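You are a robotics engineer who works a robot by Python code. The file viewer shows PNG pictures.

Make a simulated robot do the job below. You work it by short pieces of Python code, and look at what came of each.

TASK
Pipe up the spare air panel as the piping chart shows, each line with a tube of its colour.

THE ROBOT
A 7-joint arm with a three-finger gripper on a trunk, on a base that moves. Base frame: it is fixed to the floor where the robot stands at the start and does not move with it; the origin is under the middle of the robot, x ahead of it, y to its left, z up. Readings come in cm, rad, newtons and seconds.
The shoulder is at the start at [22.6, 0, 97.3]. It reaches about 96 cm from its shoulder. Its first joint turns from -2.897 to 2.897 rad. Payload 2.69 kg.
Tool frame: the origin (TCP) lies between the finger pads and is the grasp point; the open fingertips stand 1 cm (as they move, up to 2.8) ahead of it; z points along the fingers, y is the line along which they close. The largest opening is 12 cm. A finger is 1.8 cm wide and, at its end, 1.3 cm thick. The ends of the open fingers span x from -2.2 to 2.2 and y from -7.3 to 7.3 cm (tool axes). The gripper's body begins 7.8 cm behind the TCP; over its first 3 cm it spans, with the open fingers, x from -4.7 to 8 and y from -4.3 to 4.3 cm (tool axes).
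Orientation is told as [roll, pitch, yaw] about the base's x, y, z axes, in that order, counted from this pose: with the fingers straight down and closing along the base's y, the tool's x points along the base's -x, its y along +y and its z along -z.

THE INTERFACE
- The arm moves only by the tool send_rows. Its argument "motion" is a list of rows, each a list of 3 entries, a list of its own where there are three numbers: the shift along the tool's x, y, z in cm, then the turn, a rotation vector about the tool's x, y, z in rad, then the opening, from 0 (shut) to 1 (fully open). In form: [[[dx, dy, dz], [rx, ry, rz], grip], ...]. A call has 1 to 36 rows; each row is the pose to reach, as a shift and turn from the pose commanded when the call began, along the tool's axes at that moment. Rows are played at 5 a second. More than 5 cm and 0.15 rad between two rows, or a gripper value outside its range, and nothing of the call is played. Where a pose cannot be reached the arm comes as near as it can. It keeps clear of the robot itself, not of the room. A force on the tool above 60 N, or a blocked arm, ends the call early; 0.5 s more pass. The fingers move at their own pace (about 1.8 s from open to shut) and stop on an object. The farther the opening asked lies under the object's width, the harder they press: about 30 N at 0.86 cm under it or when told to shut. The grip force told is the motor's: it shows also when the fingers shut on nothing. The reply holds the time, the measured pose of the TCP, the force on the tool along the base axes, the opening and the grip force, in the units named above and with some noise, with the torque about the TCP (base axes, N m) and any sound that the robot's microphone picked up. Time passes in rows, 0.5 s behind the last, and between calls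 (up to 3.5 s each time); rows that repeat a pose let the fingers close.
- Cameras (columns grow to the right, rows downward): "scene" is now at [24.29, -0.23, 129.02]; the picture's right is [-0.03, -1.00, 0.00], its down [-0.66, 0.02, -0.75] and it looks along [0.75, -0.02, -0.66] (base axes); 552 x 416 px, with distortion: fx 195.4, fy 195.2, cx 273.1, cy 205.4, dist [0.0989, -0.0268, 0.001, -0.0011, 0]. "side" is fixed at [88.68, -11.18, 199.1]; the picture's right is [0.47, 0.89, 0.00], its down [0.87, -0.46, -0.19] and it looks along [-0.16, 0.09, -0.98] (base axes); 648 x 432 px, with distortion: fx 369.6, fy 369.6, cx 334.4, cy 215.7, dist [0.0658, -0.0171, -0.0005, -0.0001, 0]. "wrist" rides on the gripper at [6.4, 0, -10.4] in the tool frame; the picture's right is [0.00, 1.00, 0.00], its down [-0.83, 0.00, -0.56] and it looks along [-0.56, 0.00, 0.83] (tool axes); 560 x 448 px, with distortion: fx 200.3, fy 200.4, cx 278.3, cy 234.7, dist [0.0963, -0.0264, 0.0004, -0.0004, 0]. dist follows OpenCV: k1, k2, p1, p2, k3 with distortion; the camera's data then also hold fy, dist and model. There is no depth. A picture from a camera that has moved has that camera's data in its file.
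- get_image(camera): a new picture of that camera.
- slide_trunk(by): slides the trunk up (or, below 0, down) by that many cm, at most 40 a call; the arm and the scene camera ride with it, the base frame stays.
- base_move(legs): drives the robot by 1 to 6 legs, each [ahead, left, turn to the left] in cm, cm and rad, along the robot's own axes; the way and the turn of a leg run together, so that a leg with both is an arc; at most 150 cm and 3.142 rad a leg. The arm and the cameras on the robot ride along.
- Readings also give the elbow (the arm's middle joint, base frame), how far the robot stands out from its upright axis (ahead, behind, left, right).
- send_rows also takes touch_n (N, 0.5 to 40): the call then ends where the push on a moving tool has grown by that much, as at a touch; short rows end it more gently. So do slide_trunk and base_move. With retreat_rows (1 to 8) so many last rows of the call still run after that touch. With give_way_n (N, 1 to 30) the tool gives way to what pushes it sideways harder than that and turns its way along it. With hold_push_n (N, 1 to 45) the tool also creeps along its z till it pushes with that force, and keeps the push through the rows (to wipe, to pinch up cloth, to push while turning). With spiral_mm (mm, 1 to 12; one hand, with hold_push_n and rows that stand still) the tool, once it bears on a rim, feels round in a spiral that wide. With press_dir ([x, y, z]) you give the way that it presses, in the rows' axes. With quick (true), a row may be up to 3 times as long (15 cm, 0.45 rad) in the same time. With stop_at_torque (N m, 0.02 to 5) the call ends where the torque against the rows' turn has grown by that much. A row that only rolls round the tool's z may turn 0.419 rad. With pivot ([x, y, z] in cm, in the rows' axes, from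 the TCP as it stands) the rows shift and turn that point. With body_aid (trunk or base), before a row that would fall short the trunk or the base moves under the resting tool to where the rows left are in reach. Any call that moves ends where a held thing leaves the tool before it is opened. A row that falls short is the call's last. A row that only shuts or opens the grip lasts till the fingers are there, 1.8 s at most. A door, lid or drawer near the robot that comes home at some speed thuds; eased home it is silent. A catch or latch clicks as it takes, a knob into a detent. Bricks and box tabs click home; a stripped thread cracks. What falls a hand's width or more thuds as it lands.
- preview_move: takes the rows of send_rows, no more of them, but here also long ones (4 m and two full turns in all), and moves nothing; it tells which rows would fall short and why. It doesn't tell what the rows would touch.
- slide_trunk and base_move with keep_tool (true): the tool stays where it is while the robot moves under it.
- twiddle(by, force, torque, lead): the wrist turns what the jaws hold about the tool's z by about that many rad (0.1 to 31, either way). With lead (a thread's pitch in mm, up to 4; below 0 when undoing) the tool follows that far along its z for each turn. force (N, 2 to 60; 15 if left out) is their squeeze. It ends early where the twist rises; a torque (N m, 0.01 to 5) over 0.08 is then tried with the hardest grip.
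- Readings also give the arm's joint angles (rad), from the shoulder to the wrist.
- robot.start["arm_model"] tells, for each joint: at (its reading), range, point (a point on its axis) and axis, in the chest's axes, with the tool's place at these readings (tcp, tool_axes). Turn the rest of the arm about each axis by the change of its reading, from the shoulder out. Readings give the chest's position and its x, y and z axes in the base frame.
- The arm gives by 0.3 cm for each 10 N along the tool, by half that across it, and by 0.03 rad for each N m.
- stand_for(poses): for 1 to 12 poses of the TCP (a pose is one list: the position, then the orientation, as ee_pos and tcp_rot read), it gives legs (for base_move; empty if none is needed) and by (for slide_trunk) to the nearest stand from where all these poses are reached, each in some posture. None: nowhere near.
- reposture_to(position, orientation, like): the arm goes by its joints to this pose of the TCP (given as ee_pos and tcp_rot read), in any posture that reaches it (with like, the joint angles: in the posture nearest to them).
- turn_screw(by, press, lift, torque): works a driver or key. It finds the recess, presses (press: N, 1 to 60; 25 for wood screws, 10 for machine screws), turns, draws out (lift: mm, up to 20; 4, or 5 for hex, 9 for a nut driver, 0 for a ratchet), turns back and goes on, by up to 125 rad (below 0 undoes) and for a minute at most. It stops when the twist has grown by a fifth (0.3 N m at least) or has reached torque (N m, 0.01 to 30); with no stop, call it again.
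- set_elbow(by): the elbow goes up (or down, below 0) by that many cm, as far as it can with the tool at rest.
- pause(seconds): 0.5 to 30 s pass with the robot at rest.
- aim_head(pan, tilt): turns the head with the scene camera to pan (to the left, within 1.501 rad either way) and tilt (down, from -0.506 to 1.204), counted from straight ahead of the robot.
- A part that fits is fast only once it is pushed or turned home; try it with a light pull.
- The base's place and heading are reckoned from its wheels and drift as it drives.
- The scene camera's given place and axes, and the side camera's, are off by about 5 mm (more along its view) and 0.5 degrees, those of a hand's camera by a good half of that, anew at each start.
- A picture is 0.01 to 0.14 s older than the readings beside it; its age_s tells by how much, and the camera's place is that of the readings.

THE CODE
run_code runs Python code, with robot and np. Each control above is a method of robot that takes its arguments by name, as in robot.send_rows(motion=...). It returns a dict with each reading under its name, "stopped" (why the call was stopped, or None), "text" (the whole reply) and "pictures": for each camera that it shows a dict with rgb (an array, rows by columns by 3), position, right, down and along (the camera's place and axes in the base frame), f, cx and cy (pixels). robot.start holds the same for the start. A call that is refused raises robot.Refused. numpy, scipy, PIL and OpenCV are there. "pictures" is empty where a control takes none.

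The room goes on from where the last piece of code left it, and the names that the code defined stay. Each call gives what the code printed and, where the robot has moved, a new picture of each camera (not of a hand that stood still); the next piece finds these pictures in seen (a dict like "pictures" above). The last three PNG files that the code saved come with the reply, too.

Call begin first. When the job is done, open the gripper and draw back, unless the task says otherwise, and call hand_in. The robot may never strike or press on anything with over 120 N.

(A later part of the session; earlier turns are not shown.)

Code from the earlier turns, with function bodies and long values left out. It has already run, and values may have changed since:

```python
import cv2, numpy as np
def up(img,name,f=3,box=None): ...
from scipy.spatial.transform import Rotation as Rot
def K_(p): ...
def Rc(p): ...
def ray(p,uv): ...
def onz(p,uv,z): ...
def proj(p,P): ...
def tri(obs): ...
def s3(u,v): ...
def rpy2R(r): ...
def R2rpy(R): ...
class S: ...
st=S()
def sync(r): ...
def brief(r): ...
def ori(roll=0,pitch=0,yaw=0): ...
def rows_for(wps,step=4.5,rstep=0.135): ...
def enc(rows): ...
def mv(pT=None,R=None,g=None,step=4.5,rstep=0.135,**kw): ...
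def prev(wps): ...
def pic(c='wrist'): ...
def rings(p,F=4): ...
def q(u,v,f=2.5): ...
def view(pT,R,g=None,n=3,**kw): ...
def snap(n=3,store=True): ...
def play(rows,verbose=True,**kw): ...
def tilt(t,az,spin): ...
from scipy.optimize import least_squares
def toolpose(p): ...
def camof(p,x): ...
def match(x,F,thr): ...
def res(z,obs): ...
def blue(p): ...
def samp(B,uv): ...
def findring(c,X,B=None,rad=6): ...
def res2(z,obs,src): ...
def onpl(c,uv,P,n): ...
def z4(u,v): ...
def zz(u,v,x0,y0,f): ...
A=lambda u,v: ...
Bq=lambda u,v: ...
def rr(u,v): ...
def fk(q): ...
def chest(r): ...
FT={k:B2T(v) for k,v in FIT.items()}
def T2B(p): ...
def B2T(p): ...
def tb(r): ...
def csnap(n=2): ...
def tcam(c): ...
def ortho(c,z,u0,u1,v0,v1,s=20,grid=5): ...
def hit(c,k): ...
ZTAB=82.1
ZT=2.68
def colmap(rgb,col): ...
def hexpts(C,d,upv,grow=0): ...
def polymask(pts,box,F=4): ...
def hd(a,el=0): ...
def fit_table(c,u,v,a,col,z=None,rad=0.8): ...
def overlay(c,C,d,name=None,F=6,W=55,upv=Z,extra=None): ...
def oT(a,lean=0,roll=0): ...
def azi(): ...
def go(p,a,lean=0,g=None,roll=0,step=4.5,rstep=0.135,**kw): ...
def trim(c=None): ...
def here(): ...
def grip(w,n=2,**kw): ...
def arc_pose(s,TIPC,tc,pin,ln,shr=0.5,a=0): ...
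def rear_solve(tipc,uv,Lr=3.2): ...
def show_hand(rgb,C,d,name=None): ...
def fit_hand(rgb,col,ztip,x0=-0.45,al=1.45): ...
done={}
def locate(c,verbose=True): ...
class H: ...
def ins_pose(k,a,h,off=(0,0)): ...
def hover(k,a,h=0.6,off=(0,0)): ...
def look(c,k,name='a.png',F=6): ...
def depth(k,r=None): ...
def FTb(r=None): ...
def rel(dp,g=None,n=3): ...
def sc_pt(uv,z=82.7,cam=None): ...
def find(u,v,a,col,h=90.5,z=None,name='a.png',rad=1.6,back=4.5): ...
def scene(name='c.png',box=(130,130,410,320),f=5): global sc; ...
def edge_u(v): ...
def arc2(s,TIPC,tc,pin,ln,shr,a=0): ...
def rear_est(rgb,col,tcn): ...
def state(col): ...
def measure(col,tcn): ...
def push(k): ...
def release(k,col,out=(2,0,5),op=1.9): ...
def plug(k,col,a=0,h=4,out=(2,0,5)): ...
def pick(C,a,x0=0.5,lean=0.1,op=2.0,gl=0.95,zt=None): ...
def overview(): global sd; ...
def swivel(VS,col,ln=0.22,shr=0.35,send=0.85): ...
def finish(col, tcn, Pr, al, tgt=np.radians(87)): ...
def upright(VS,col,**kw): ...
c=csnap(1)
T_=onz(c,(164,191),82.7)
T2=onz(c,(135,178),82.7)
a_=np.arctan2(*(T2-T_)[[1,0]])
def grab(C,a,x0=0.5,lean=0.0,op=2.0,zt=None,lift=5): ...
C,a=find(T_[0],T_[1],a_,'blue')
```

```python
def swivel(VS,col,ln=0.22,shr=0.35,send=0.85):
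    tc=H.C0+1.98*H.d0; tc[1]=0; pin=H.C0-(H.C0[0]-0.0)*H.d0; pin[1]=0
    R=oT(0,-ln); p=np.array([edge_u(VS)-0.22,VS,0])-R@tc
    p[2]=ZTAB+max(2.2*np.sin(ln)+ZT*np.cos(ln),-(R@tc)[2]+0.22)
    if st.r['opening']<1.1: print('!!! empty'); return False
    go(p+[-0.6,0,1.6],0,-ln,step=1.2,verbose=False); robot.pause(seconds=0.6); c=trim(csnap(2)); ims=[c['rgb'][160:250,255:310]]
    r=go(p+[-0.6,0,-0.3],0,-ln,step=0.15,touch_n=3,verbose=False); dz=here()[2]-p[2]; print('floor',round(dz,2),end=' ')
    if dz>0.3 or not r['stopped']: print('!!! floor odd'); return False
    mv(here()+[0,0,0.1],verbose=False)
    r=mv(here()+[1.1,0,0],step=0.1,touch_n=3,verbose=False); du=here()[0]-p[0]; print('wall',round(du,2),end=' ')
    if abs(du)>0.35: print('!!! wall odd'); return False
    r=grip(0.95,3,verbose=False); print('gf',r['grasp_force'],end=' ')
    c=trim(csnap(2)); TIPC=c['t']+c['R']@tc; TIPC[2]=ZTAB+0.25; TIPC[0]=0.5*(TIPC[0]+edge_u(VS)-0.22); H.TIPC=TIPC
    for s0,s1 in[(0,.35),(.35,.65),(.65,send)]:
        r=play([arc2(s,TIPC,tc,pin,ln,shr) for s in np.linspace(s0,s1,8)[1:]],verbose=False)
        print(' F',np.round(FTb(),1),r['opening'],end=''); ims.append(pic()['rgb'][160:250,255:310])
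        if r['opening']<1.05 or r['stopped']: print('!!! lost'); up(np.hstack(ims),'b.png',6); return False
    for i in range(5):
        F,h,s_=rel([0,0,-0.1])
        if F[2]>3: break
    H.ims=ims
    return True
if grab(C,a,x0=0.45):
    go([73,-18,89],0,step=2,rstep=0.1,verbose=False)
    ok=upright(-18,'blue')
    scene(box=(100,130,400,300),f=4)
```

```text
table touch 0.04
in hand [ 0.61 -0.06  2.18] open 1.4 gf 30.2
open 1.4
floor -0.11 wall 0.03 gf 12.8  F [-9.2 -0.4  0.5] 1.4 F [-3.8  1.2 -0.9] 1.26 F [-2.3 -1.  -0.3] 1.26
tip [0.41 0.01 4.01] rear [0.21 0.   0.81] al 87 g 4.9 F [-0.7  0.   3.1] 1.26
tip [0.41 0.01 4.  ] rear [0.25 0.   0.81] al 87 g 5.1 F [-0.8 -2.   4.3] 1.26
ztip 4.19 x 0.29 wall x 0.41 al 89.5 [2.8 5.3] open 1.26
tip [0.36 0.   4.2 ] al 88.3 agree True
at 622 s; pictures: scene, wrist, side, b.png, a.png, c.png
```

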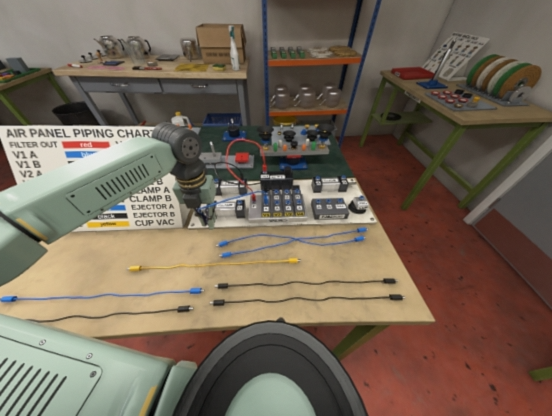

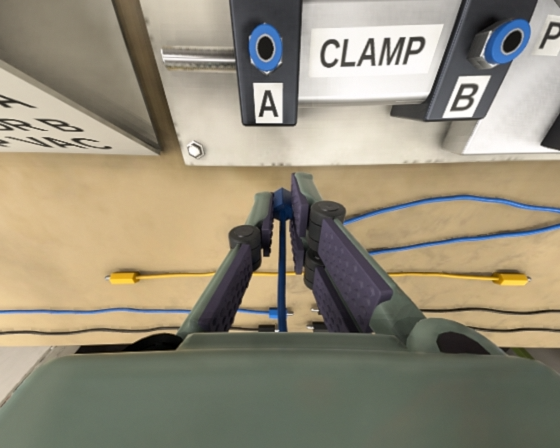

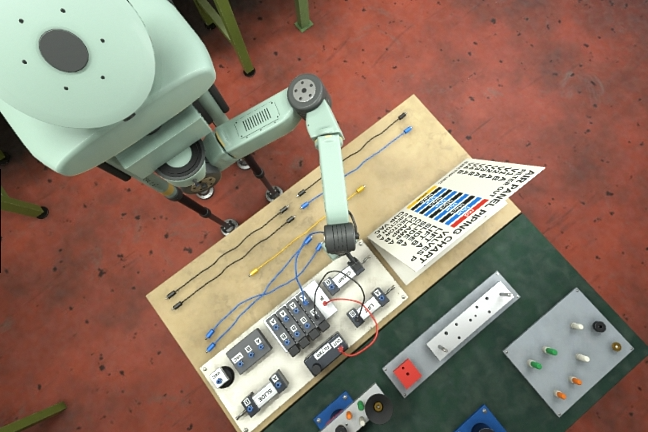

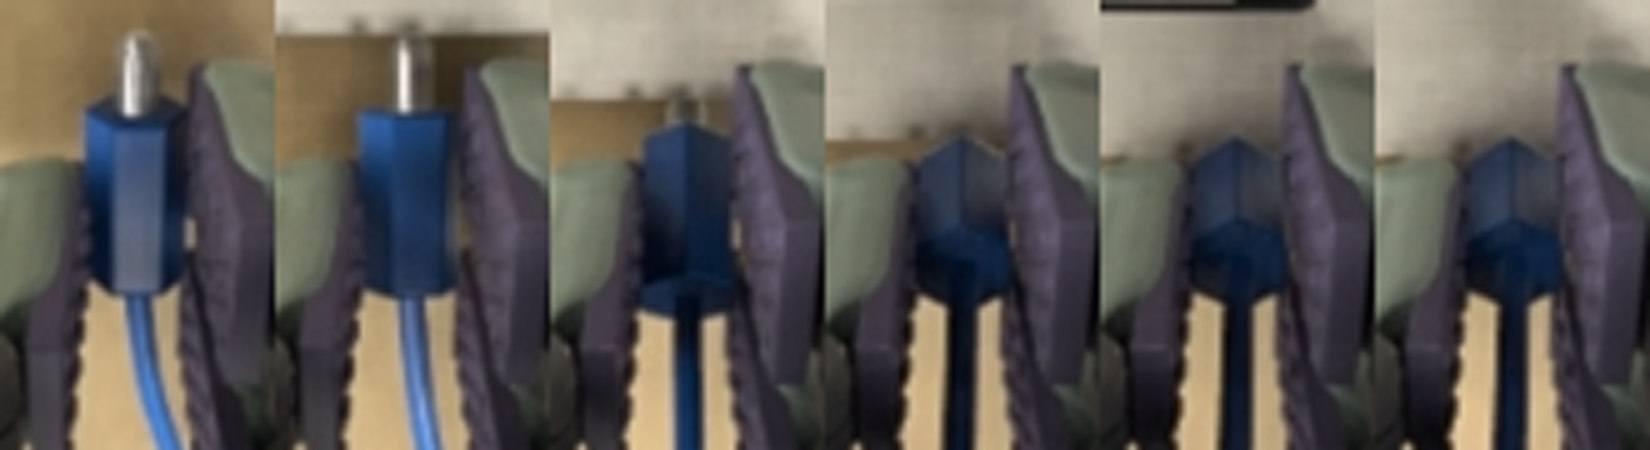

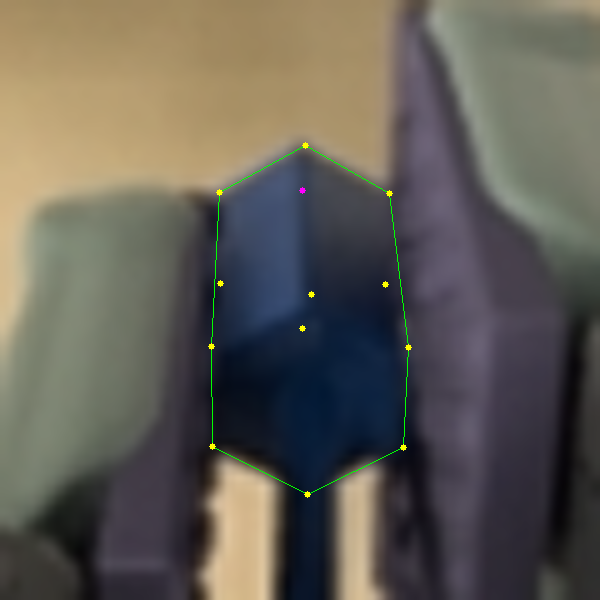

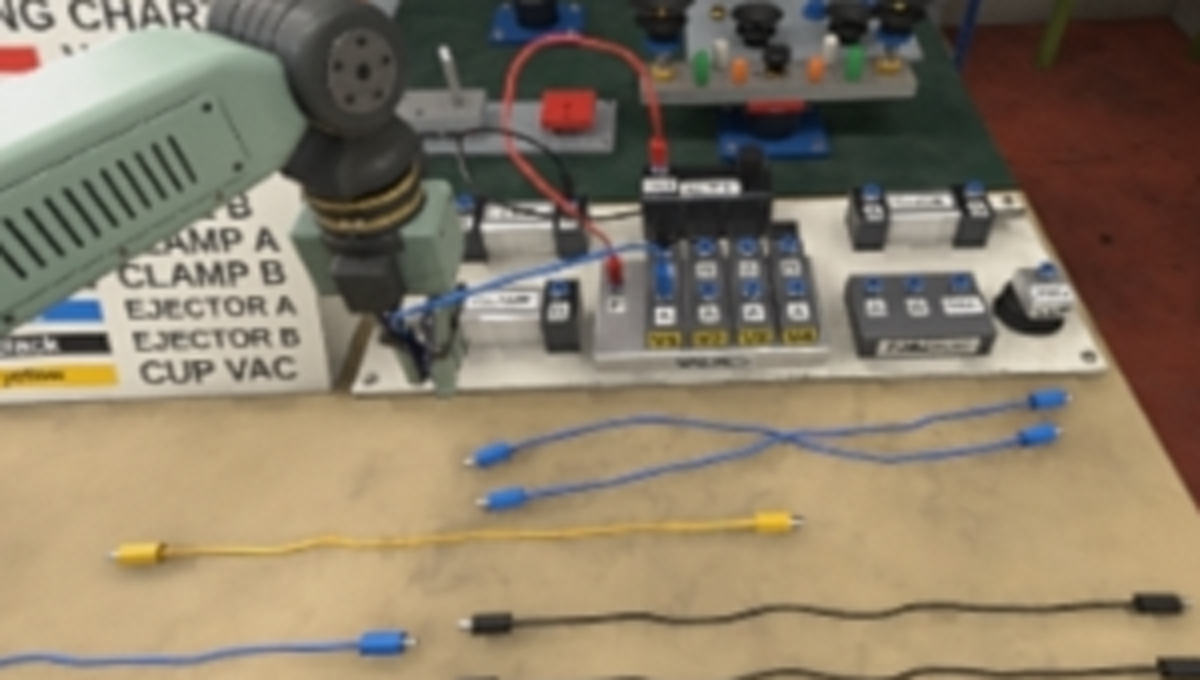

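```python
def locate(c,verbose=True,skip=()):
    B=blue(c); ob=[]
    for k in FT:
        if k in done or k in skip: continue
        u=findring(c,FT[k],B,5)
        if u is not None and ray(c,u)[2]<-0.62: ob.append((k,u))
    if not ob: print('no rings'); return c
    P=np.array([FT[k] for k,u in ob]); uv=np.array([u for k,u in ob])
    def mk(x):
        o=dict(c); Q=Rot.from_rotvec(x[3:]).as_matrix(); o['t']=c['t']+x[:3]; o['R']=Q@c['R']; o['position']=o['t']+Q@(c['position']-c['t'])
        for k in('right','down','along'): o[k]=Q@c[k]
        return o
    f=lambda x:np.r_[(proj(mk(x),P)-uv).ravel()/0.4,x[:3]/[.12,.12,.08],x[3:]/0.003]
    o=least_squares(f,np.zeros(6),loss='soft_l1',x_scale=[.1]*3+[.003]*3)
    if verbose: print('rings',[k for k,u in ob],'corr',np.round(o.x[:3],2),'res',np.round(np.abs(o.fun[:-6]).max()*.4,1))
    return mk(o.x)
def hover(k,a,h=0.6,off=(0,0)):
    p,ln=ins_pose(k,a,h,off)
    r=go(p+[0,0,1.5],a,ln,step=0.5,verbose=False,touch_n=5); robot.pause(seconds=0.6)
    if r['stopped']: raise RuntimeError('touch above fitting')
    trim(locate(csnap(2)))
    r=go(p,a,ln,step=0.4,verbose=False,touch_n=5); robot.pause(seconds=0.6)
    if r['stopped']: raise RuntimeError('touch above fitting')
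    c=locate(csnap(2),skip=(k,)); trim(c); e=c['t']+c['R']@H.tip-FT[k]; print('tip-ring',np.round(e,2))
    go(p,a,ln,step=0.6,verbose=False)
    return c
go([75,-19,107],0,step=2.5,verbose=False)
r=go([84,-19,110],0,step=1.5,touch_n=5)
r=go([95.5,-17.5,108],0,step=1.5,touch_n=5)
scene(box=(150,90,410,280),f=4)
```

```text
t 627.7 pos [ 84.26 -18.95 110.05] rpy [ 4.000e-03 -3.000e-03 -3.139e+00] F [ 0.5  0.3 -0.4] op 1.26 gf 30.3 elb [ 52.  -8. 120.] 
t 633.0 pos [ 95.45 -17.41 107.93] rpy [ 4.000e-03 -1.000e-03 -3.139e+00] F [ 0.6 -0.   0.1] op 1.26 gf 29.7 elb [ 62. -15. 118.]
at 633 s; pictures: scene, wrist, side, c.png
```

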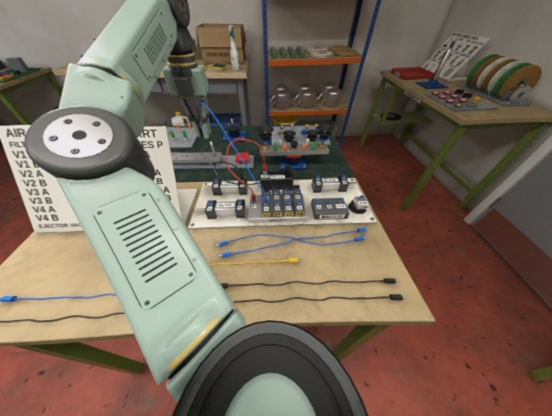

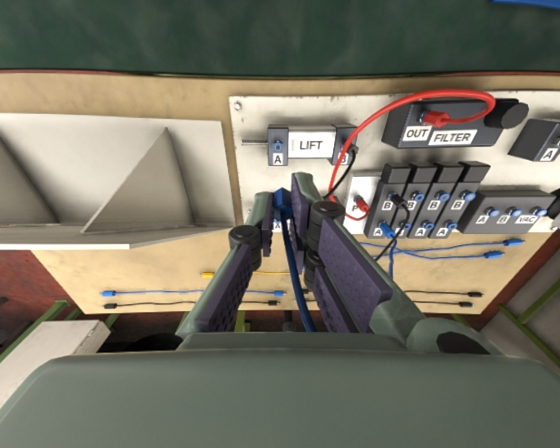

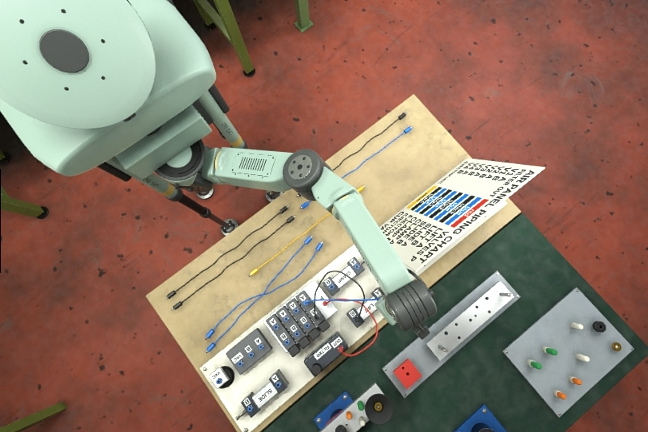

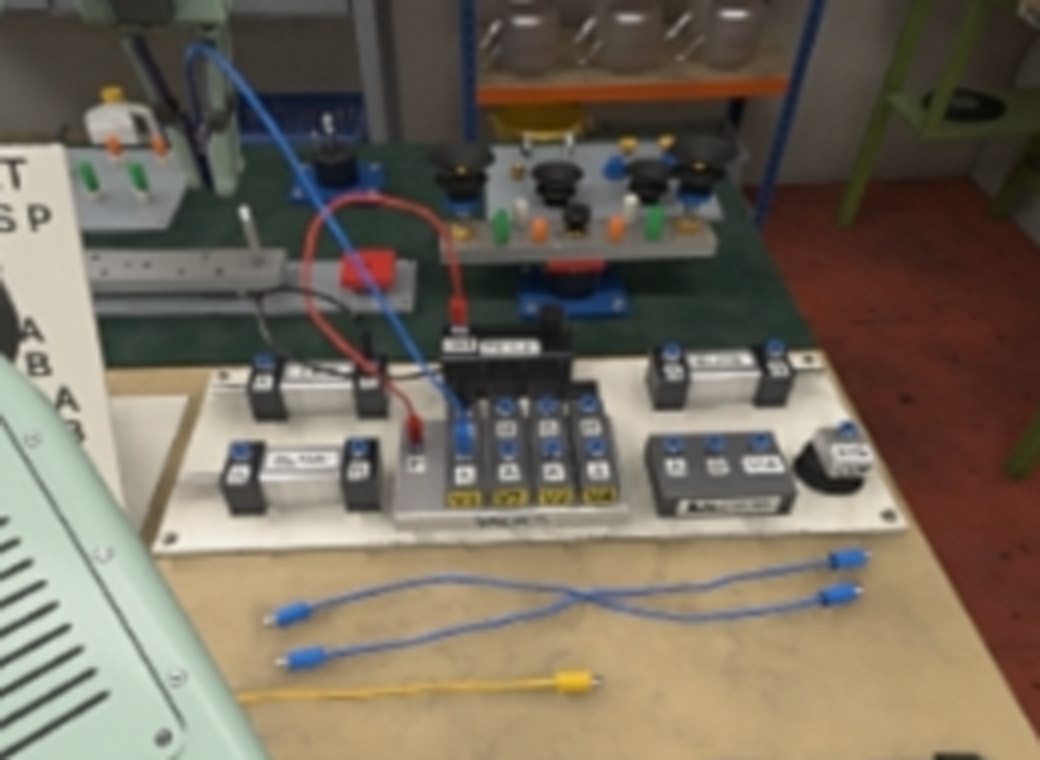

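```python
if plug('LA','blue',0,3,out=(1,0,7)):
    r=go([96,-18,111],0,step=1.5,touch_n=5)
    if not r['stopped']:
        go([72,-18,112],0,verbose=False); go([64,-5,102],0.8,g=0.5,verbose=False); overview()
```

```text
t 638.4 pos [ 95.88 -17.11  95.57] rpy [ 1.000e-03 -2.900e-02 -3.141e+00] F [-0.2 -0.4 -0.4] op 1.26 gf 30.3 elb [ 61. -12. 113.] 
no rings
no rings
tip-ring [-0.   -0.04  0.71]
first touch [-0.24 -0.02 -0.18] [-0.1 -0.3 -0.5] True
   [-2.1 -1.9  3.1] [-0.24 -0.02 -0.2 ]  
   [-0.8 -0.6  4.9] [-0.11 -0.15 -0.21]  
   [-0.3 -0.3  6. ] [-0.1  -0.1  -0.36]  
   [ 0.1 -0.2  8.8] [-0.23 -0.15 -0.42]  
   [ 0.2 -1.5  9.7] [-0.23 -0.15 -0.46]  
   [ 0.4 -0.5 11.5] [-0.18 -0.03 -0.37]  
   [-0.1 -2.   8.5] [-0.11 -0.15 -0.89] ['heard: snap'] 
   [ 0.3 -1.5 10.4] [-0.19 -0.08 -0.91]  
   [ 0.2 -0.1 14.2] [-0.19 -0.08 -0.91]  
   [ 0.1  0.6 17.5] [-0.18 -0.08 -0.91]  
pull [-0.6 -1.  -7.7] [-0.2  -0.08 -0.92] []
t 664.2 pos [ 96.72 -17.39 101.1 ] rpy [-1.000e-03 -3.800e-02 -3.141e+00] F [-0.8 -0.3 -0.5] op 1.94 gf 0.1 elb [ 63. -14. 115.] 
t 668.8 pos [ 95.85 -18.16 110.84] rpy [ 0.005  0.008 -3.14 ] F [-0.  -0.2  0.3] op 1.94 gf 0.0 elb [ 63. -17. 120.]
at 672 s; pictures: scene, wrist, side, a.png, c.png
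```

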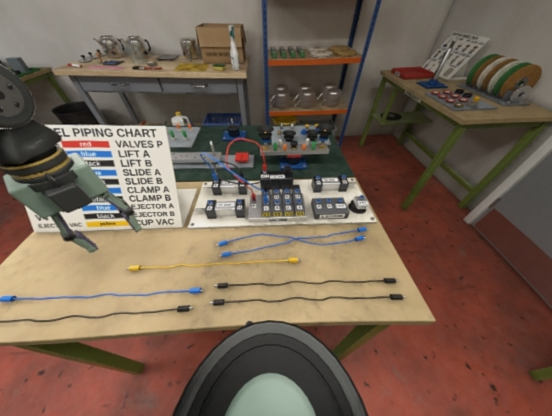

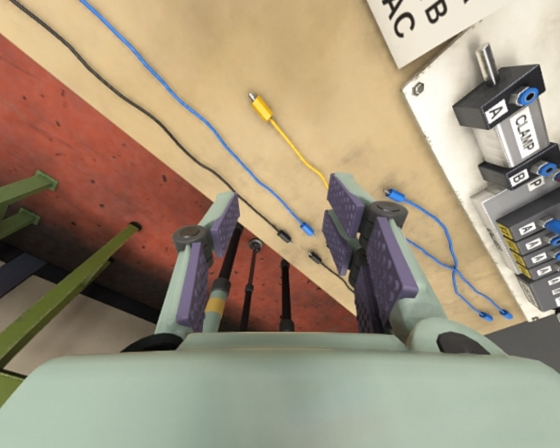

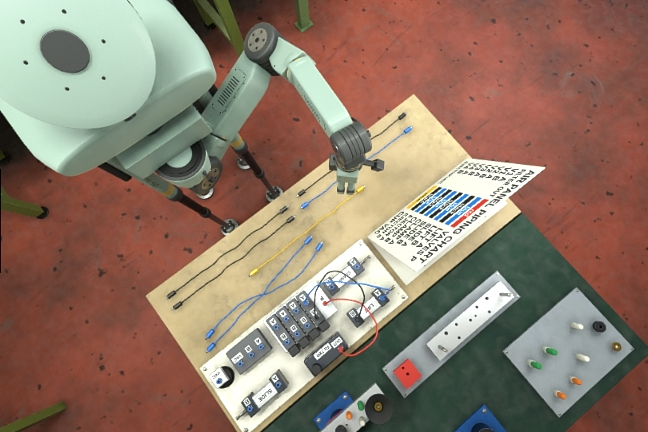

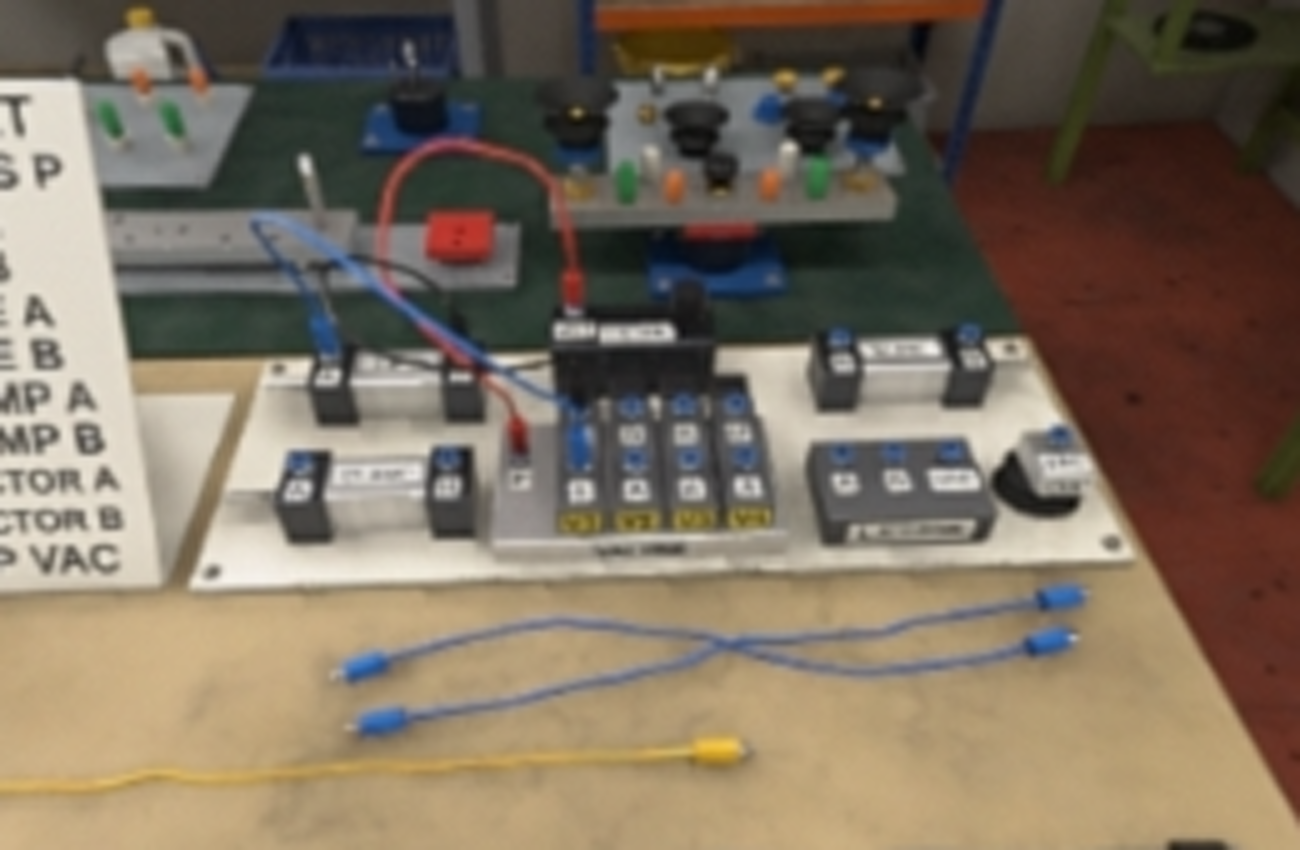

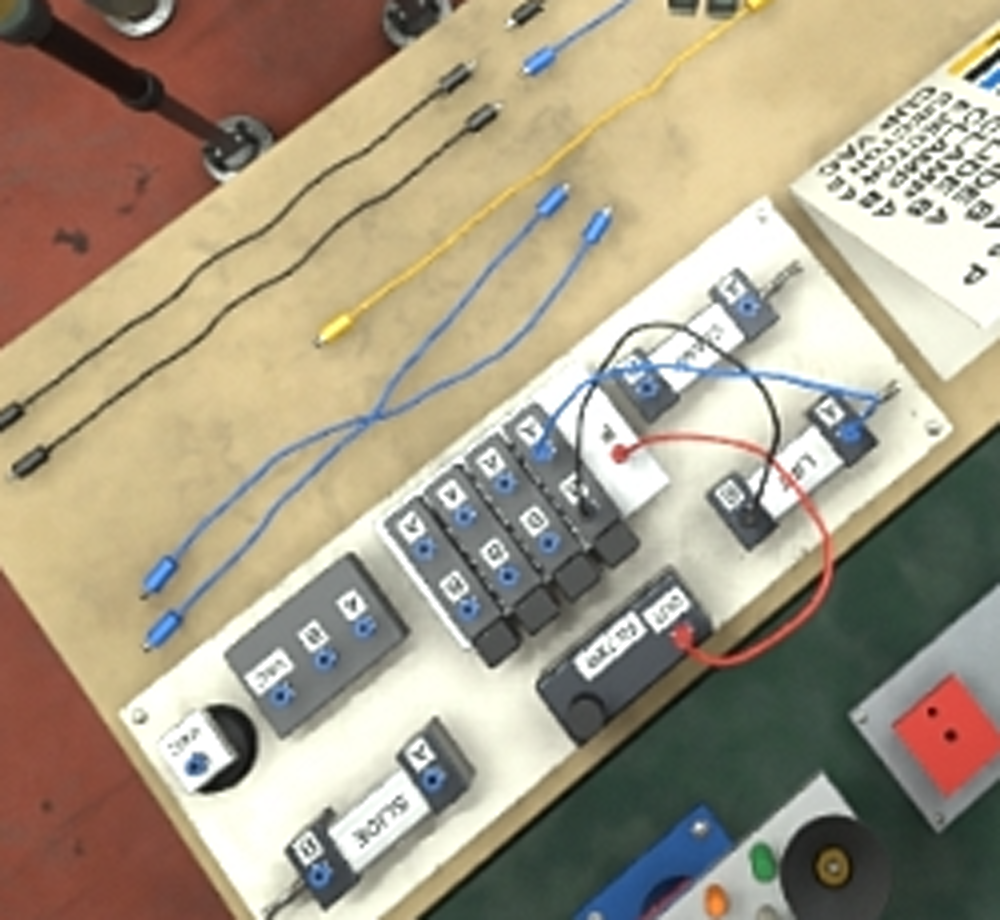

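```python
go([62,-22,98],1.57,verbose=False)
C,a=find(59.65,-24.0,1.57,'black',rad=0.8,back=3)
if grab(C,a,x0=0.45):
    go([66,-22,93],0.8,step=2.5,rstep=0.1,verbose=False)
    go([73,-18,89],0,step=2,rstep=0.1,verbose=False)
    ok=upright(-18,'black')
    scene(box=(130,130,430,320),f=4)
```

```text
>> ['out of reach, approached as far as the arm can: row 3 (row 3: joint 4 at its end (1 is at the shoulder); short by 0.8 cm and 0.0 rad)']
sleeve [ 59.66 -24.13   1.58] score 0.67 q [-1.789, 1.923, 1.222, 2.564, 1.098, 1.456, -2.379]
!! stop/short None 2.24 0.006 time: 677.2
ee_pos: [63.55, -14.35, 89.0]
tcp_rot: [-0.005, -0.003, -1.38]
ft_force: [0.0, 0.0, -0.1]
torque: [0.03, 0.0, -0.04]
opening: 1.99
grasp_force: 0.7
joint angles: [-1.803, 1.906, 1.286, 2.56, 1.147, 1.443, -2.354]
elbow: [32.09, 3.19, 115.73]
out of reach, approached as far as the arm can
table touch 3.18
!!! touched early 3.180000000000007
at 682 s; pictures: scene, wrist, side, a.png
```

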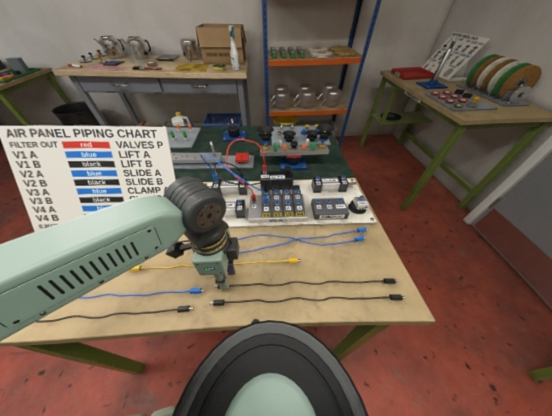

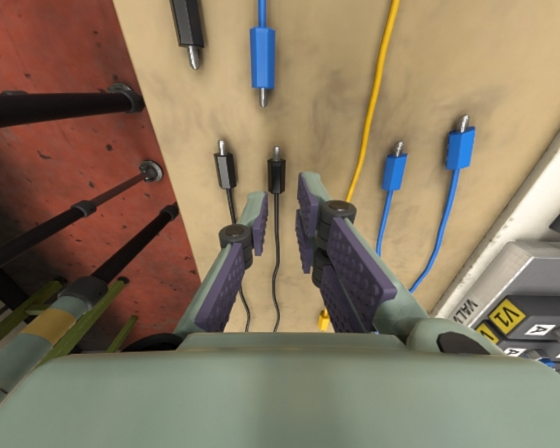

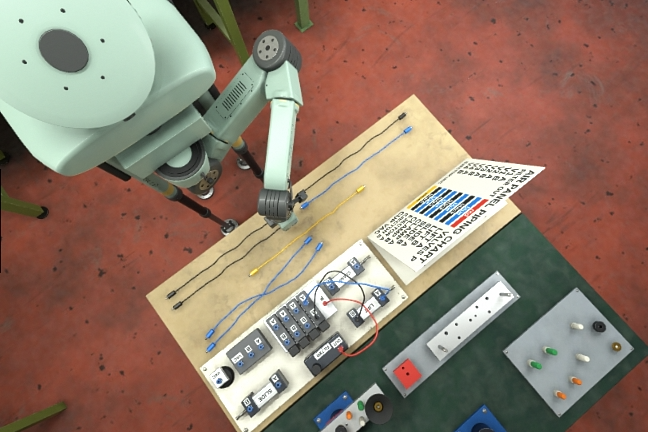

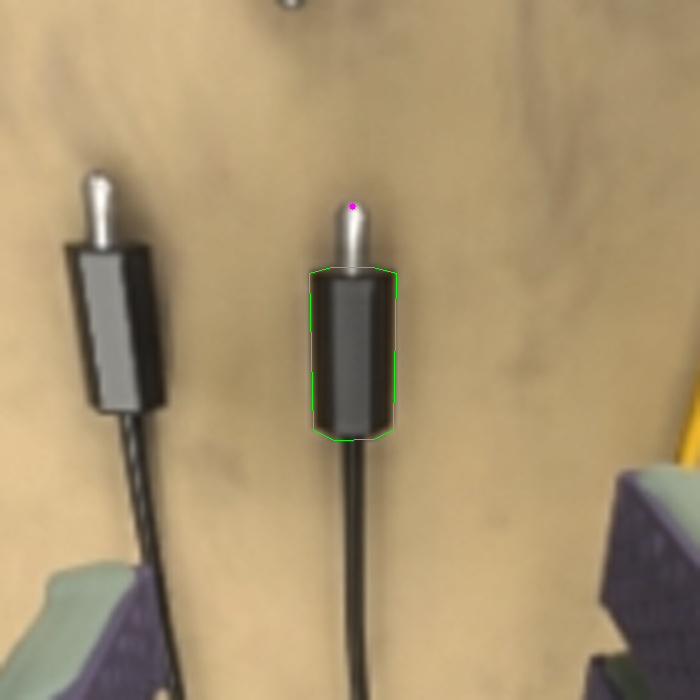

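```python
def trunk(zc):
    dz=zc-st.r['chest position'][2]
    if abs(dz)>0.7:
        r=robot.slide_trunk(by=dz,keep_tool=True); sync(r); tb(r); robot.pause(seconds=0.5); trim()
go([62,-25,93],1.57,verbose=False)
trunk(92)
C,a=find(59.65,-24.0,1.57,'black',rad=0.8,back=4)
if grab(C,a,x0=0.45):
    go([66,-22,93],0.8,step=2.5,rstep=0.1)
    trunk(102.7)
    go([73,-18,89],0,step=2,rstep=0.1,verbose=False)
    ok=upright(-18,'black')
    scene(box=(130,130,430,320),f=4)
```

```text
t 684.3 pos [ 62.09 -25.12  92.75] rpy [-0.004 -0.003 -1.57 ] F [ 0.4 -0.2  1.5] op 1.99 gf 0.0 elb [ 34.  -4. 110.] 
sleeve [ 59.68 -24.14   1.58] score 0.82 q [-1.766, 1.944, 0.976, 2.466, 0.883, 1.616, -2.398]
table touch 0.01
in hand [ 0.49 -0.19  2.26] open 1.4 gf 30.4
open 1.4
t 700.1 pos [ 65.99 -21.75  93.03] rpy [ 2.000e-03  6.000e-03 -2.349e+00] F [-0.8  0.2 -0.3] op 1.4 gf 30.0 elb [ 37.  -2. 107.] 
t 701.7 pos [ 65.96 -21.77  92.98] rpy [-2.000e-03  2.000e-03 -2.344e+00] F [-0.6  0.1 -0.4] op 1.4 gf 29.9 elb [ 37.  -1. 111.] 
floor 0.07 wall -0.15 gf 12.9  F [-8.6 -0.3 -0.4] 1.26 F [-3.5  0.7  2.3] 1.26 F [-4.9  0.2  5.7] 1.26
tip [ 0.77 -0.01  4.6 ] rear [-0.98 -0.    1.93] al 57 g 5.0 F [-5.5  0.2  6.7] 1.26
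tip [-0.77 -0.    4.03] rear [-0.9  -0.    0.84] al 88 g 5.5 F [-0.9 -1.6  9.7] 1.26
ztip 4.34 x -0.86 wall x -0.77 al 87.9 [3.9 6.2] open 1.26
tip [-0.8  0.   4.3] al 87.8 agree True
at 737 s; pictures: scene, wrist, side, b.png, a.png, c.png
```

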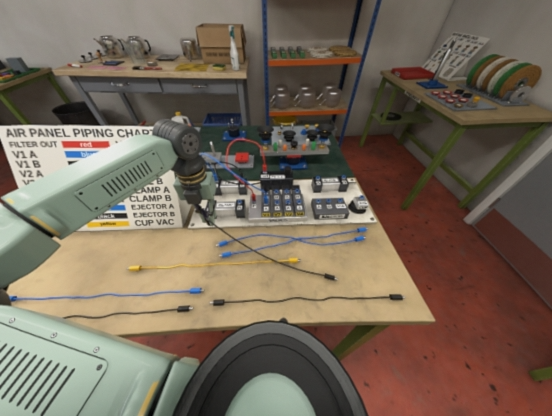

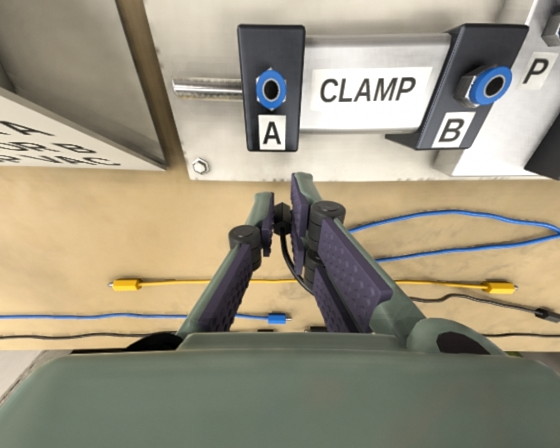

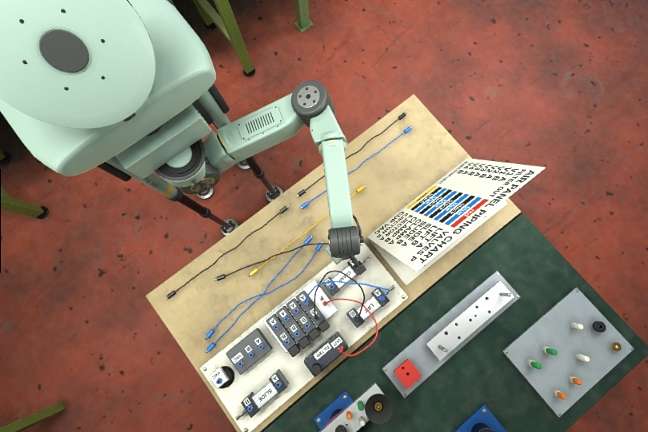

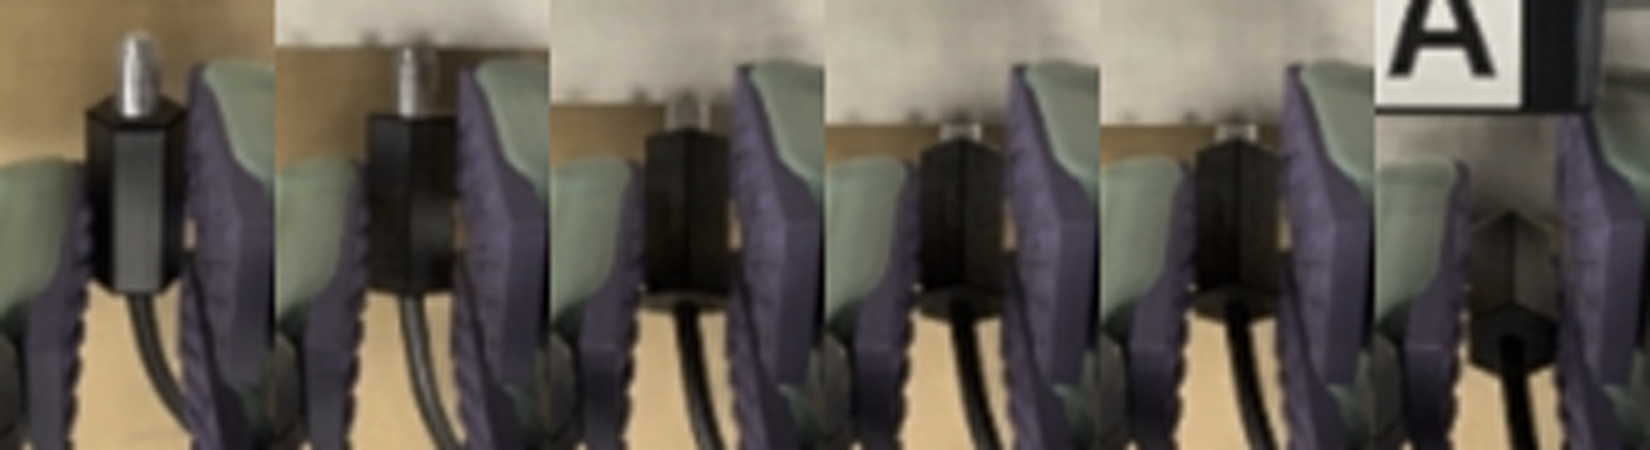

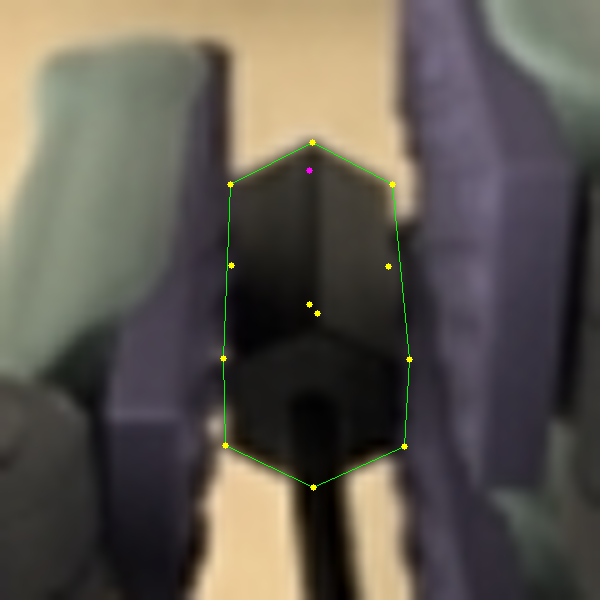

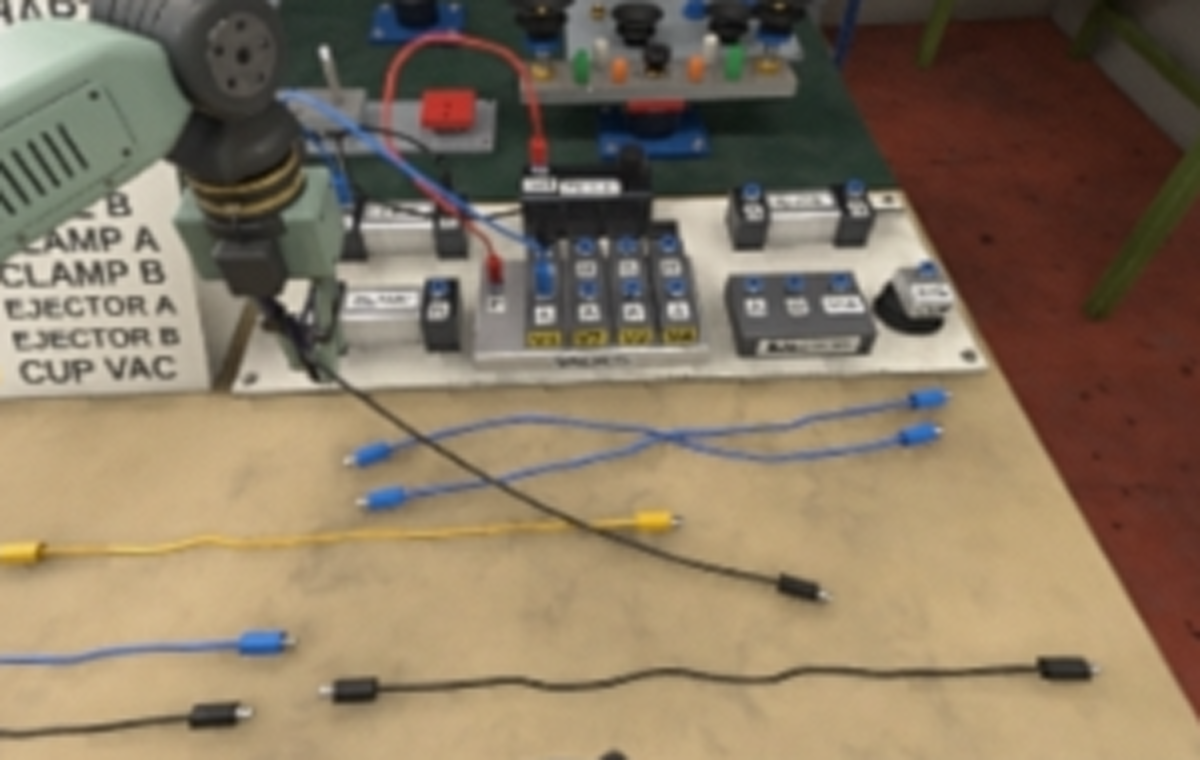

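```python
go([72,-23,95],0,step=2.5,verbose=False)
go([75,-41,98],0,step=2.5,verbose=False)
go([88,-41.5,98],0,step=1.5,touch_n=5,verbose=False)
plug('V2B','black',0,3,out=(1,-1.5,7))
scene(box=(130,130,430,320),f=4)
```

```text
t 748.3 pos [ 89.59 -38.96  95.92] rpy [ 0.005 -0.038  3.14 ] F [ 0.2 -0.6  0.1] op 1.26 gf 29.0 elb [ 64. -15. 115.] 
rings ['EB', 'EA', 'SA', 'V4B', 'V2B'] corr [ 0.02 -0.02 -0.03] res 0.2
rings ['EA', 'V4B'] corr [ 0.03  0.02 -0.01] res 0.1
tip-ring [-0.01  0.13  0.66]
first touch [-0.25  0.05 -0.23] [-0.4 -0.2 -0.6] True
   [0.5 0.  2.4] [-0.25  0.05 -0.23]  
   [0.2 0.3 5.2] [-0.22 -0.1  -0.33]  
   [-1.2  0.9  7. ] [-0.1   0.02 -0.36]  
   [-0.2  0.7  9.4] [-0.14 -0.05 -0.52]  
   [ 0.4  0.6 11.9] [-0.22 -0.04 -0.58]  
   [0.4 0.3 9.6] [-0.23 -0.09 -0.68] ['heard: snap'] 
   [ 1.   0.8 10.4] [-0.14  0.02 -0.91]  
   [-0.8  0.5 14.6] [-0.14  0.02 -0.91]  
   [ 0.8  1.2 16.9] [-0.14  0.01 -0.92]  
pull [-1.  -0.1 -4.8] [-0.14  0.02 -0.91] []
t 772.6 pos [ 90.49 -40.44 101.56] rpy [-3.000e-03 -3.900e-02  3.139e+00] F [0.4 0.  0.2] op 1.9 gf 0.1 elb [ 65. -18. 117.]
at 773 s; pictures: scene, wrist, side, a.png, c.png
```

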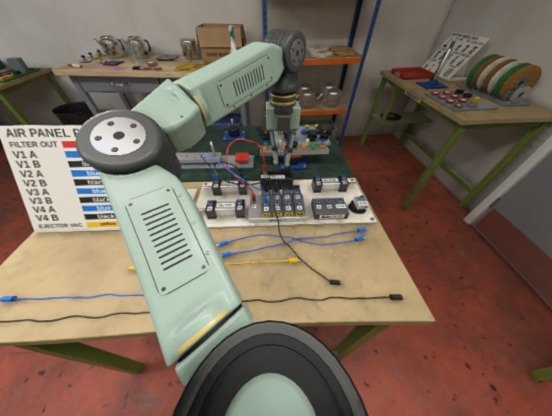

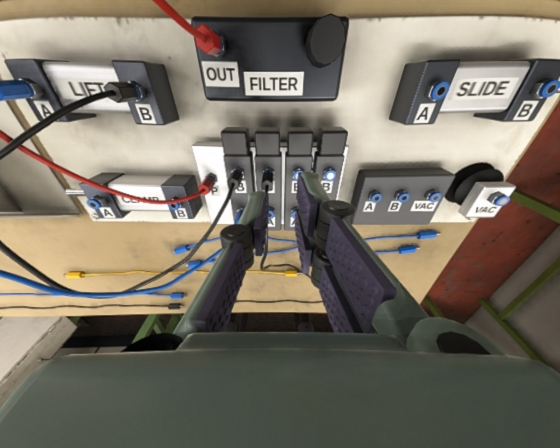

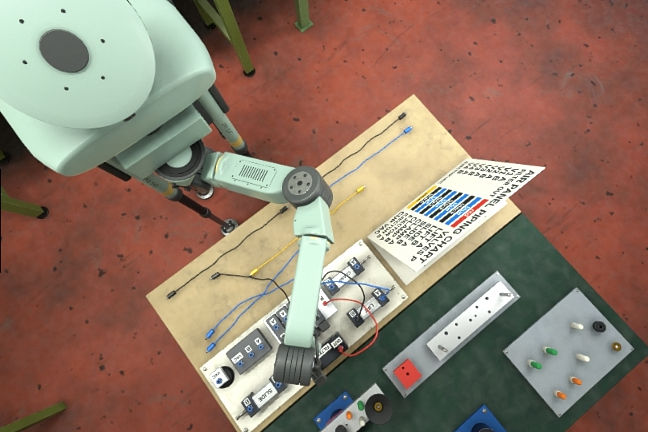

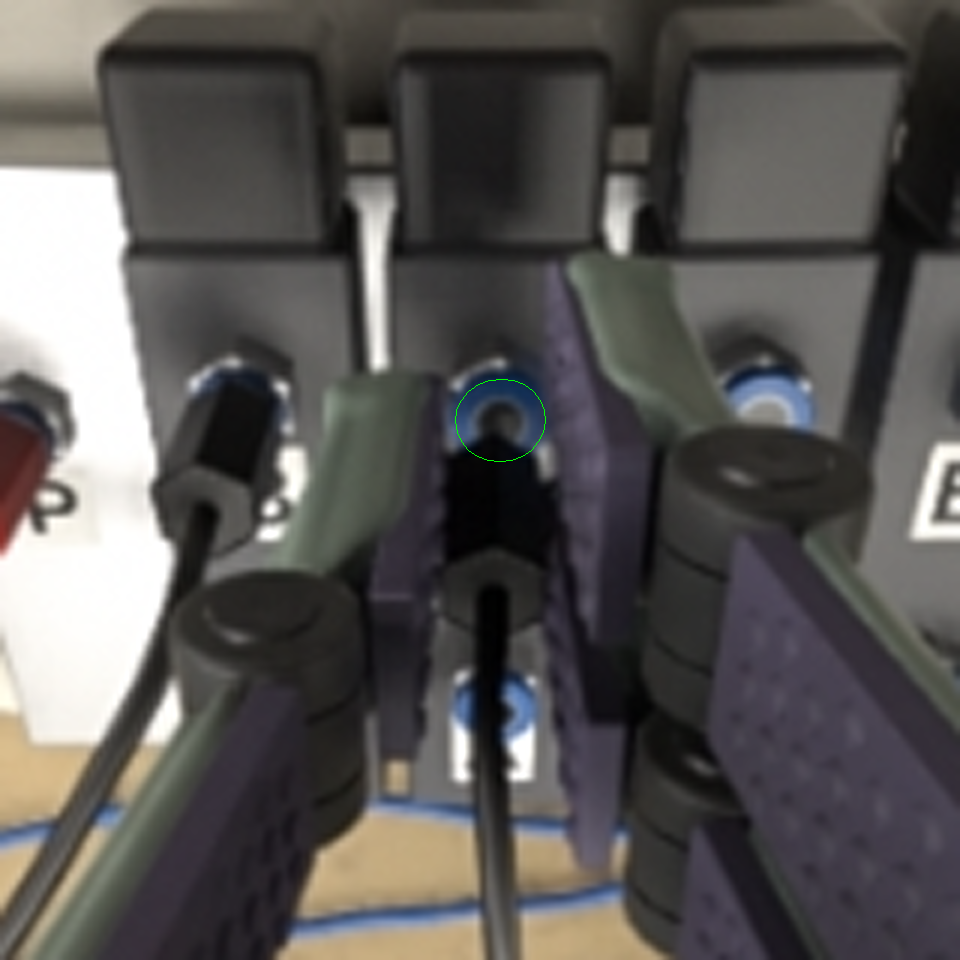

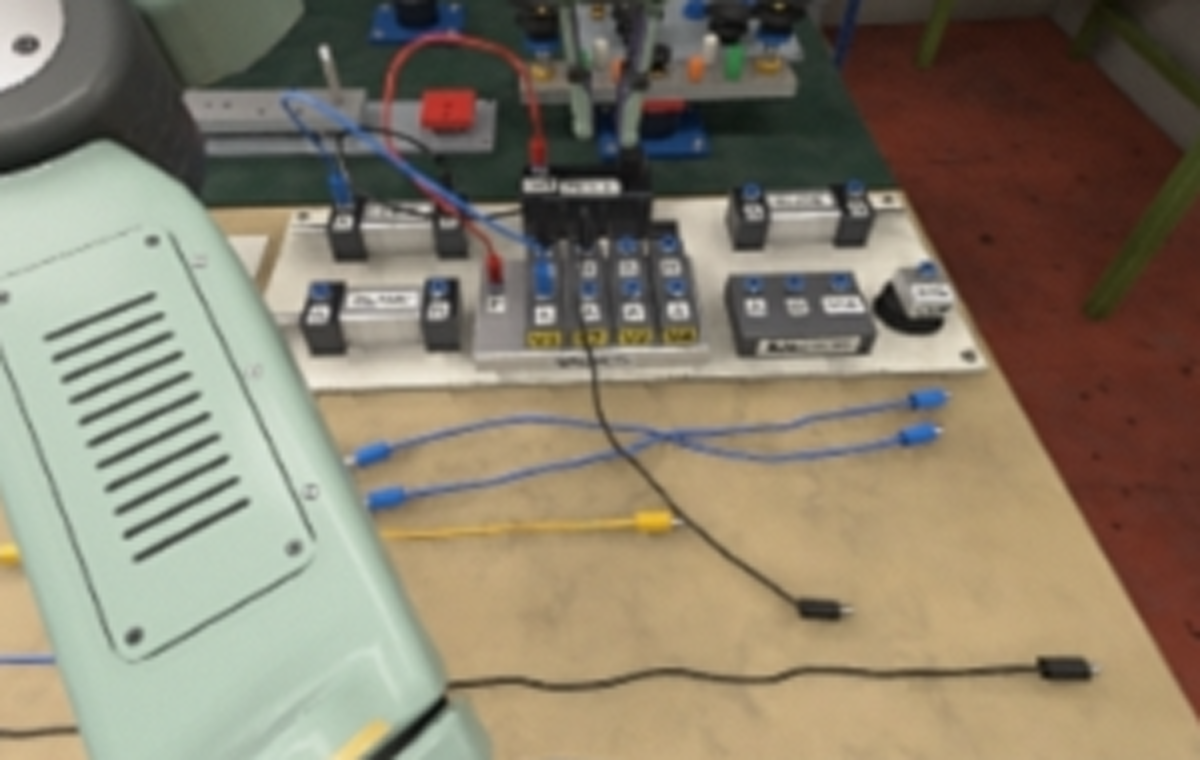

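```python
go([80,-50,103],0,step=2.5,verbose=False)
go([74,-58,95],0,g=0.5,step=2.5,verbose=False); robot.pause(seconds=0.6)
c=locate(csnap(3)); trim(c); c_a=c
ortho(c,82.9,66,90,-76,-40,30,2).save('a.png')
ortho(c,86.3,76,90,-76,-40,30,2).save('b.png')
```

```text
no rings
at 778 s; pictures: scene, wrist, side, a.png, b.png
```

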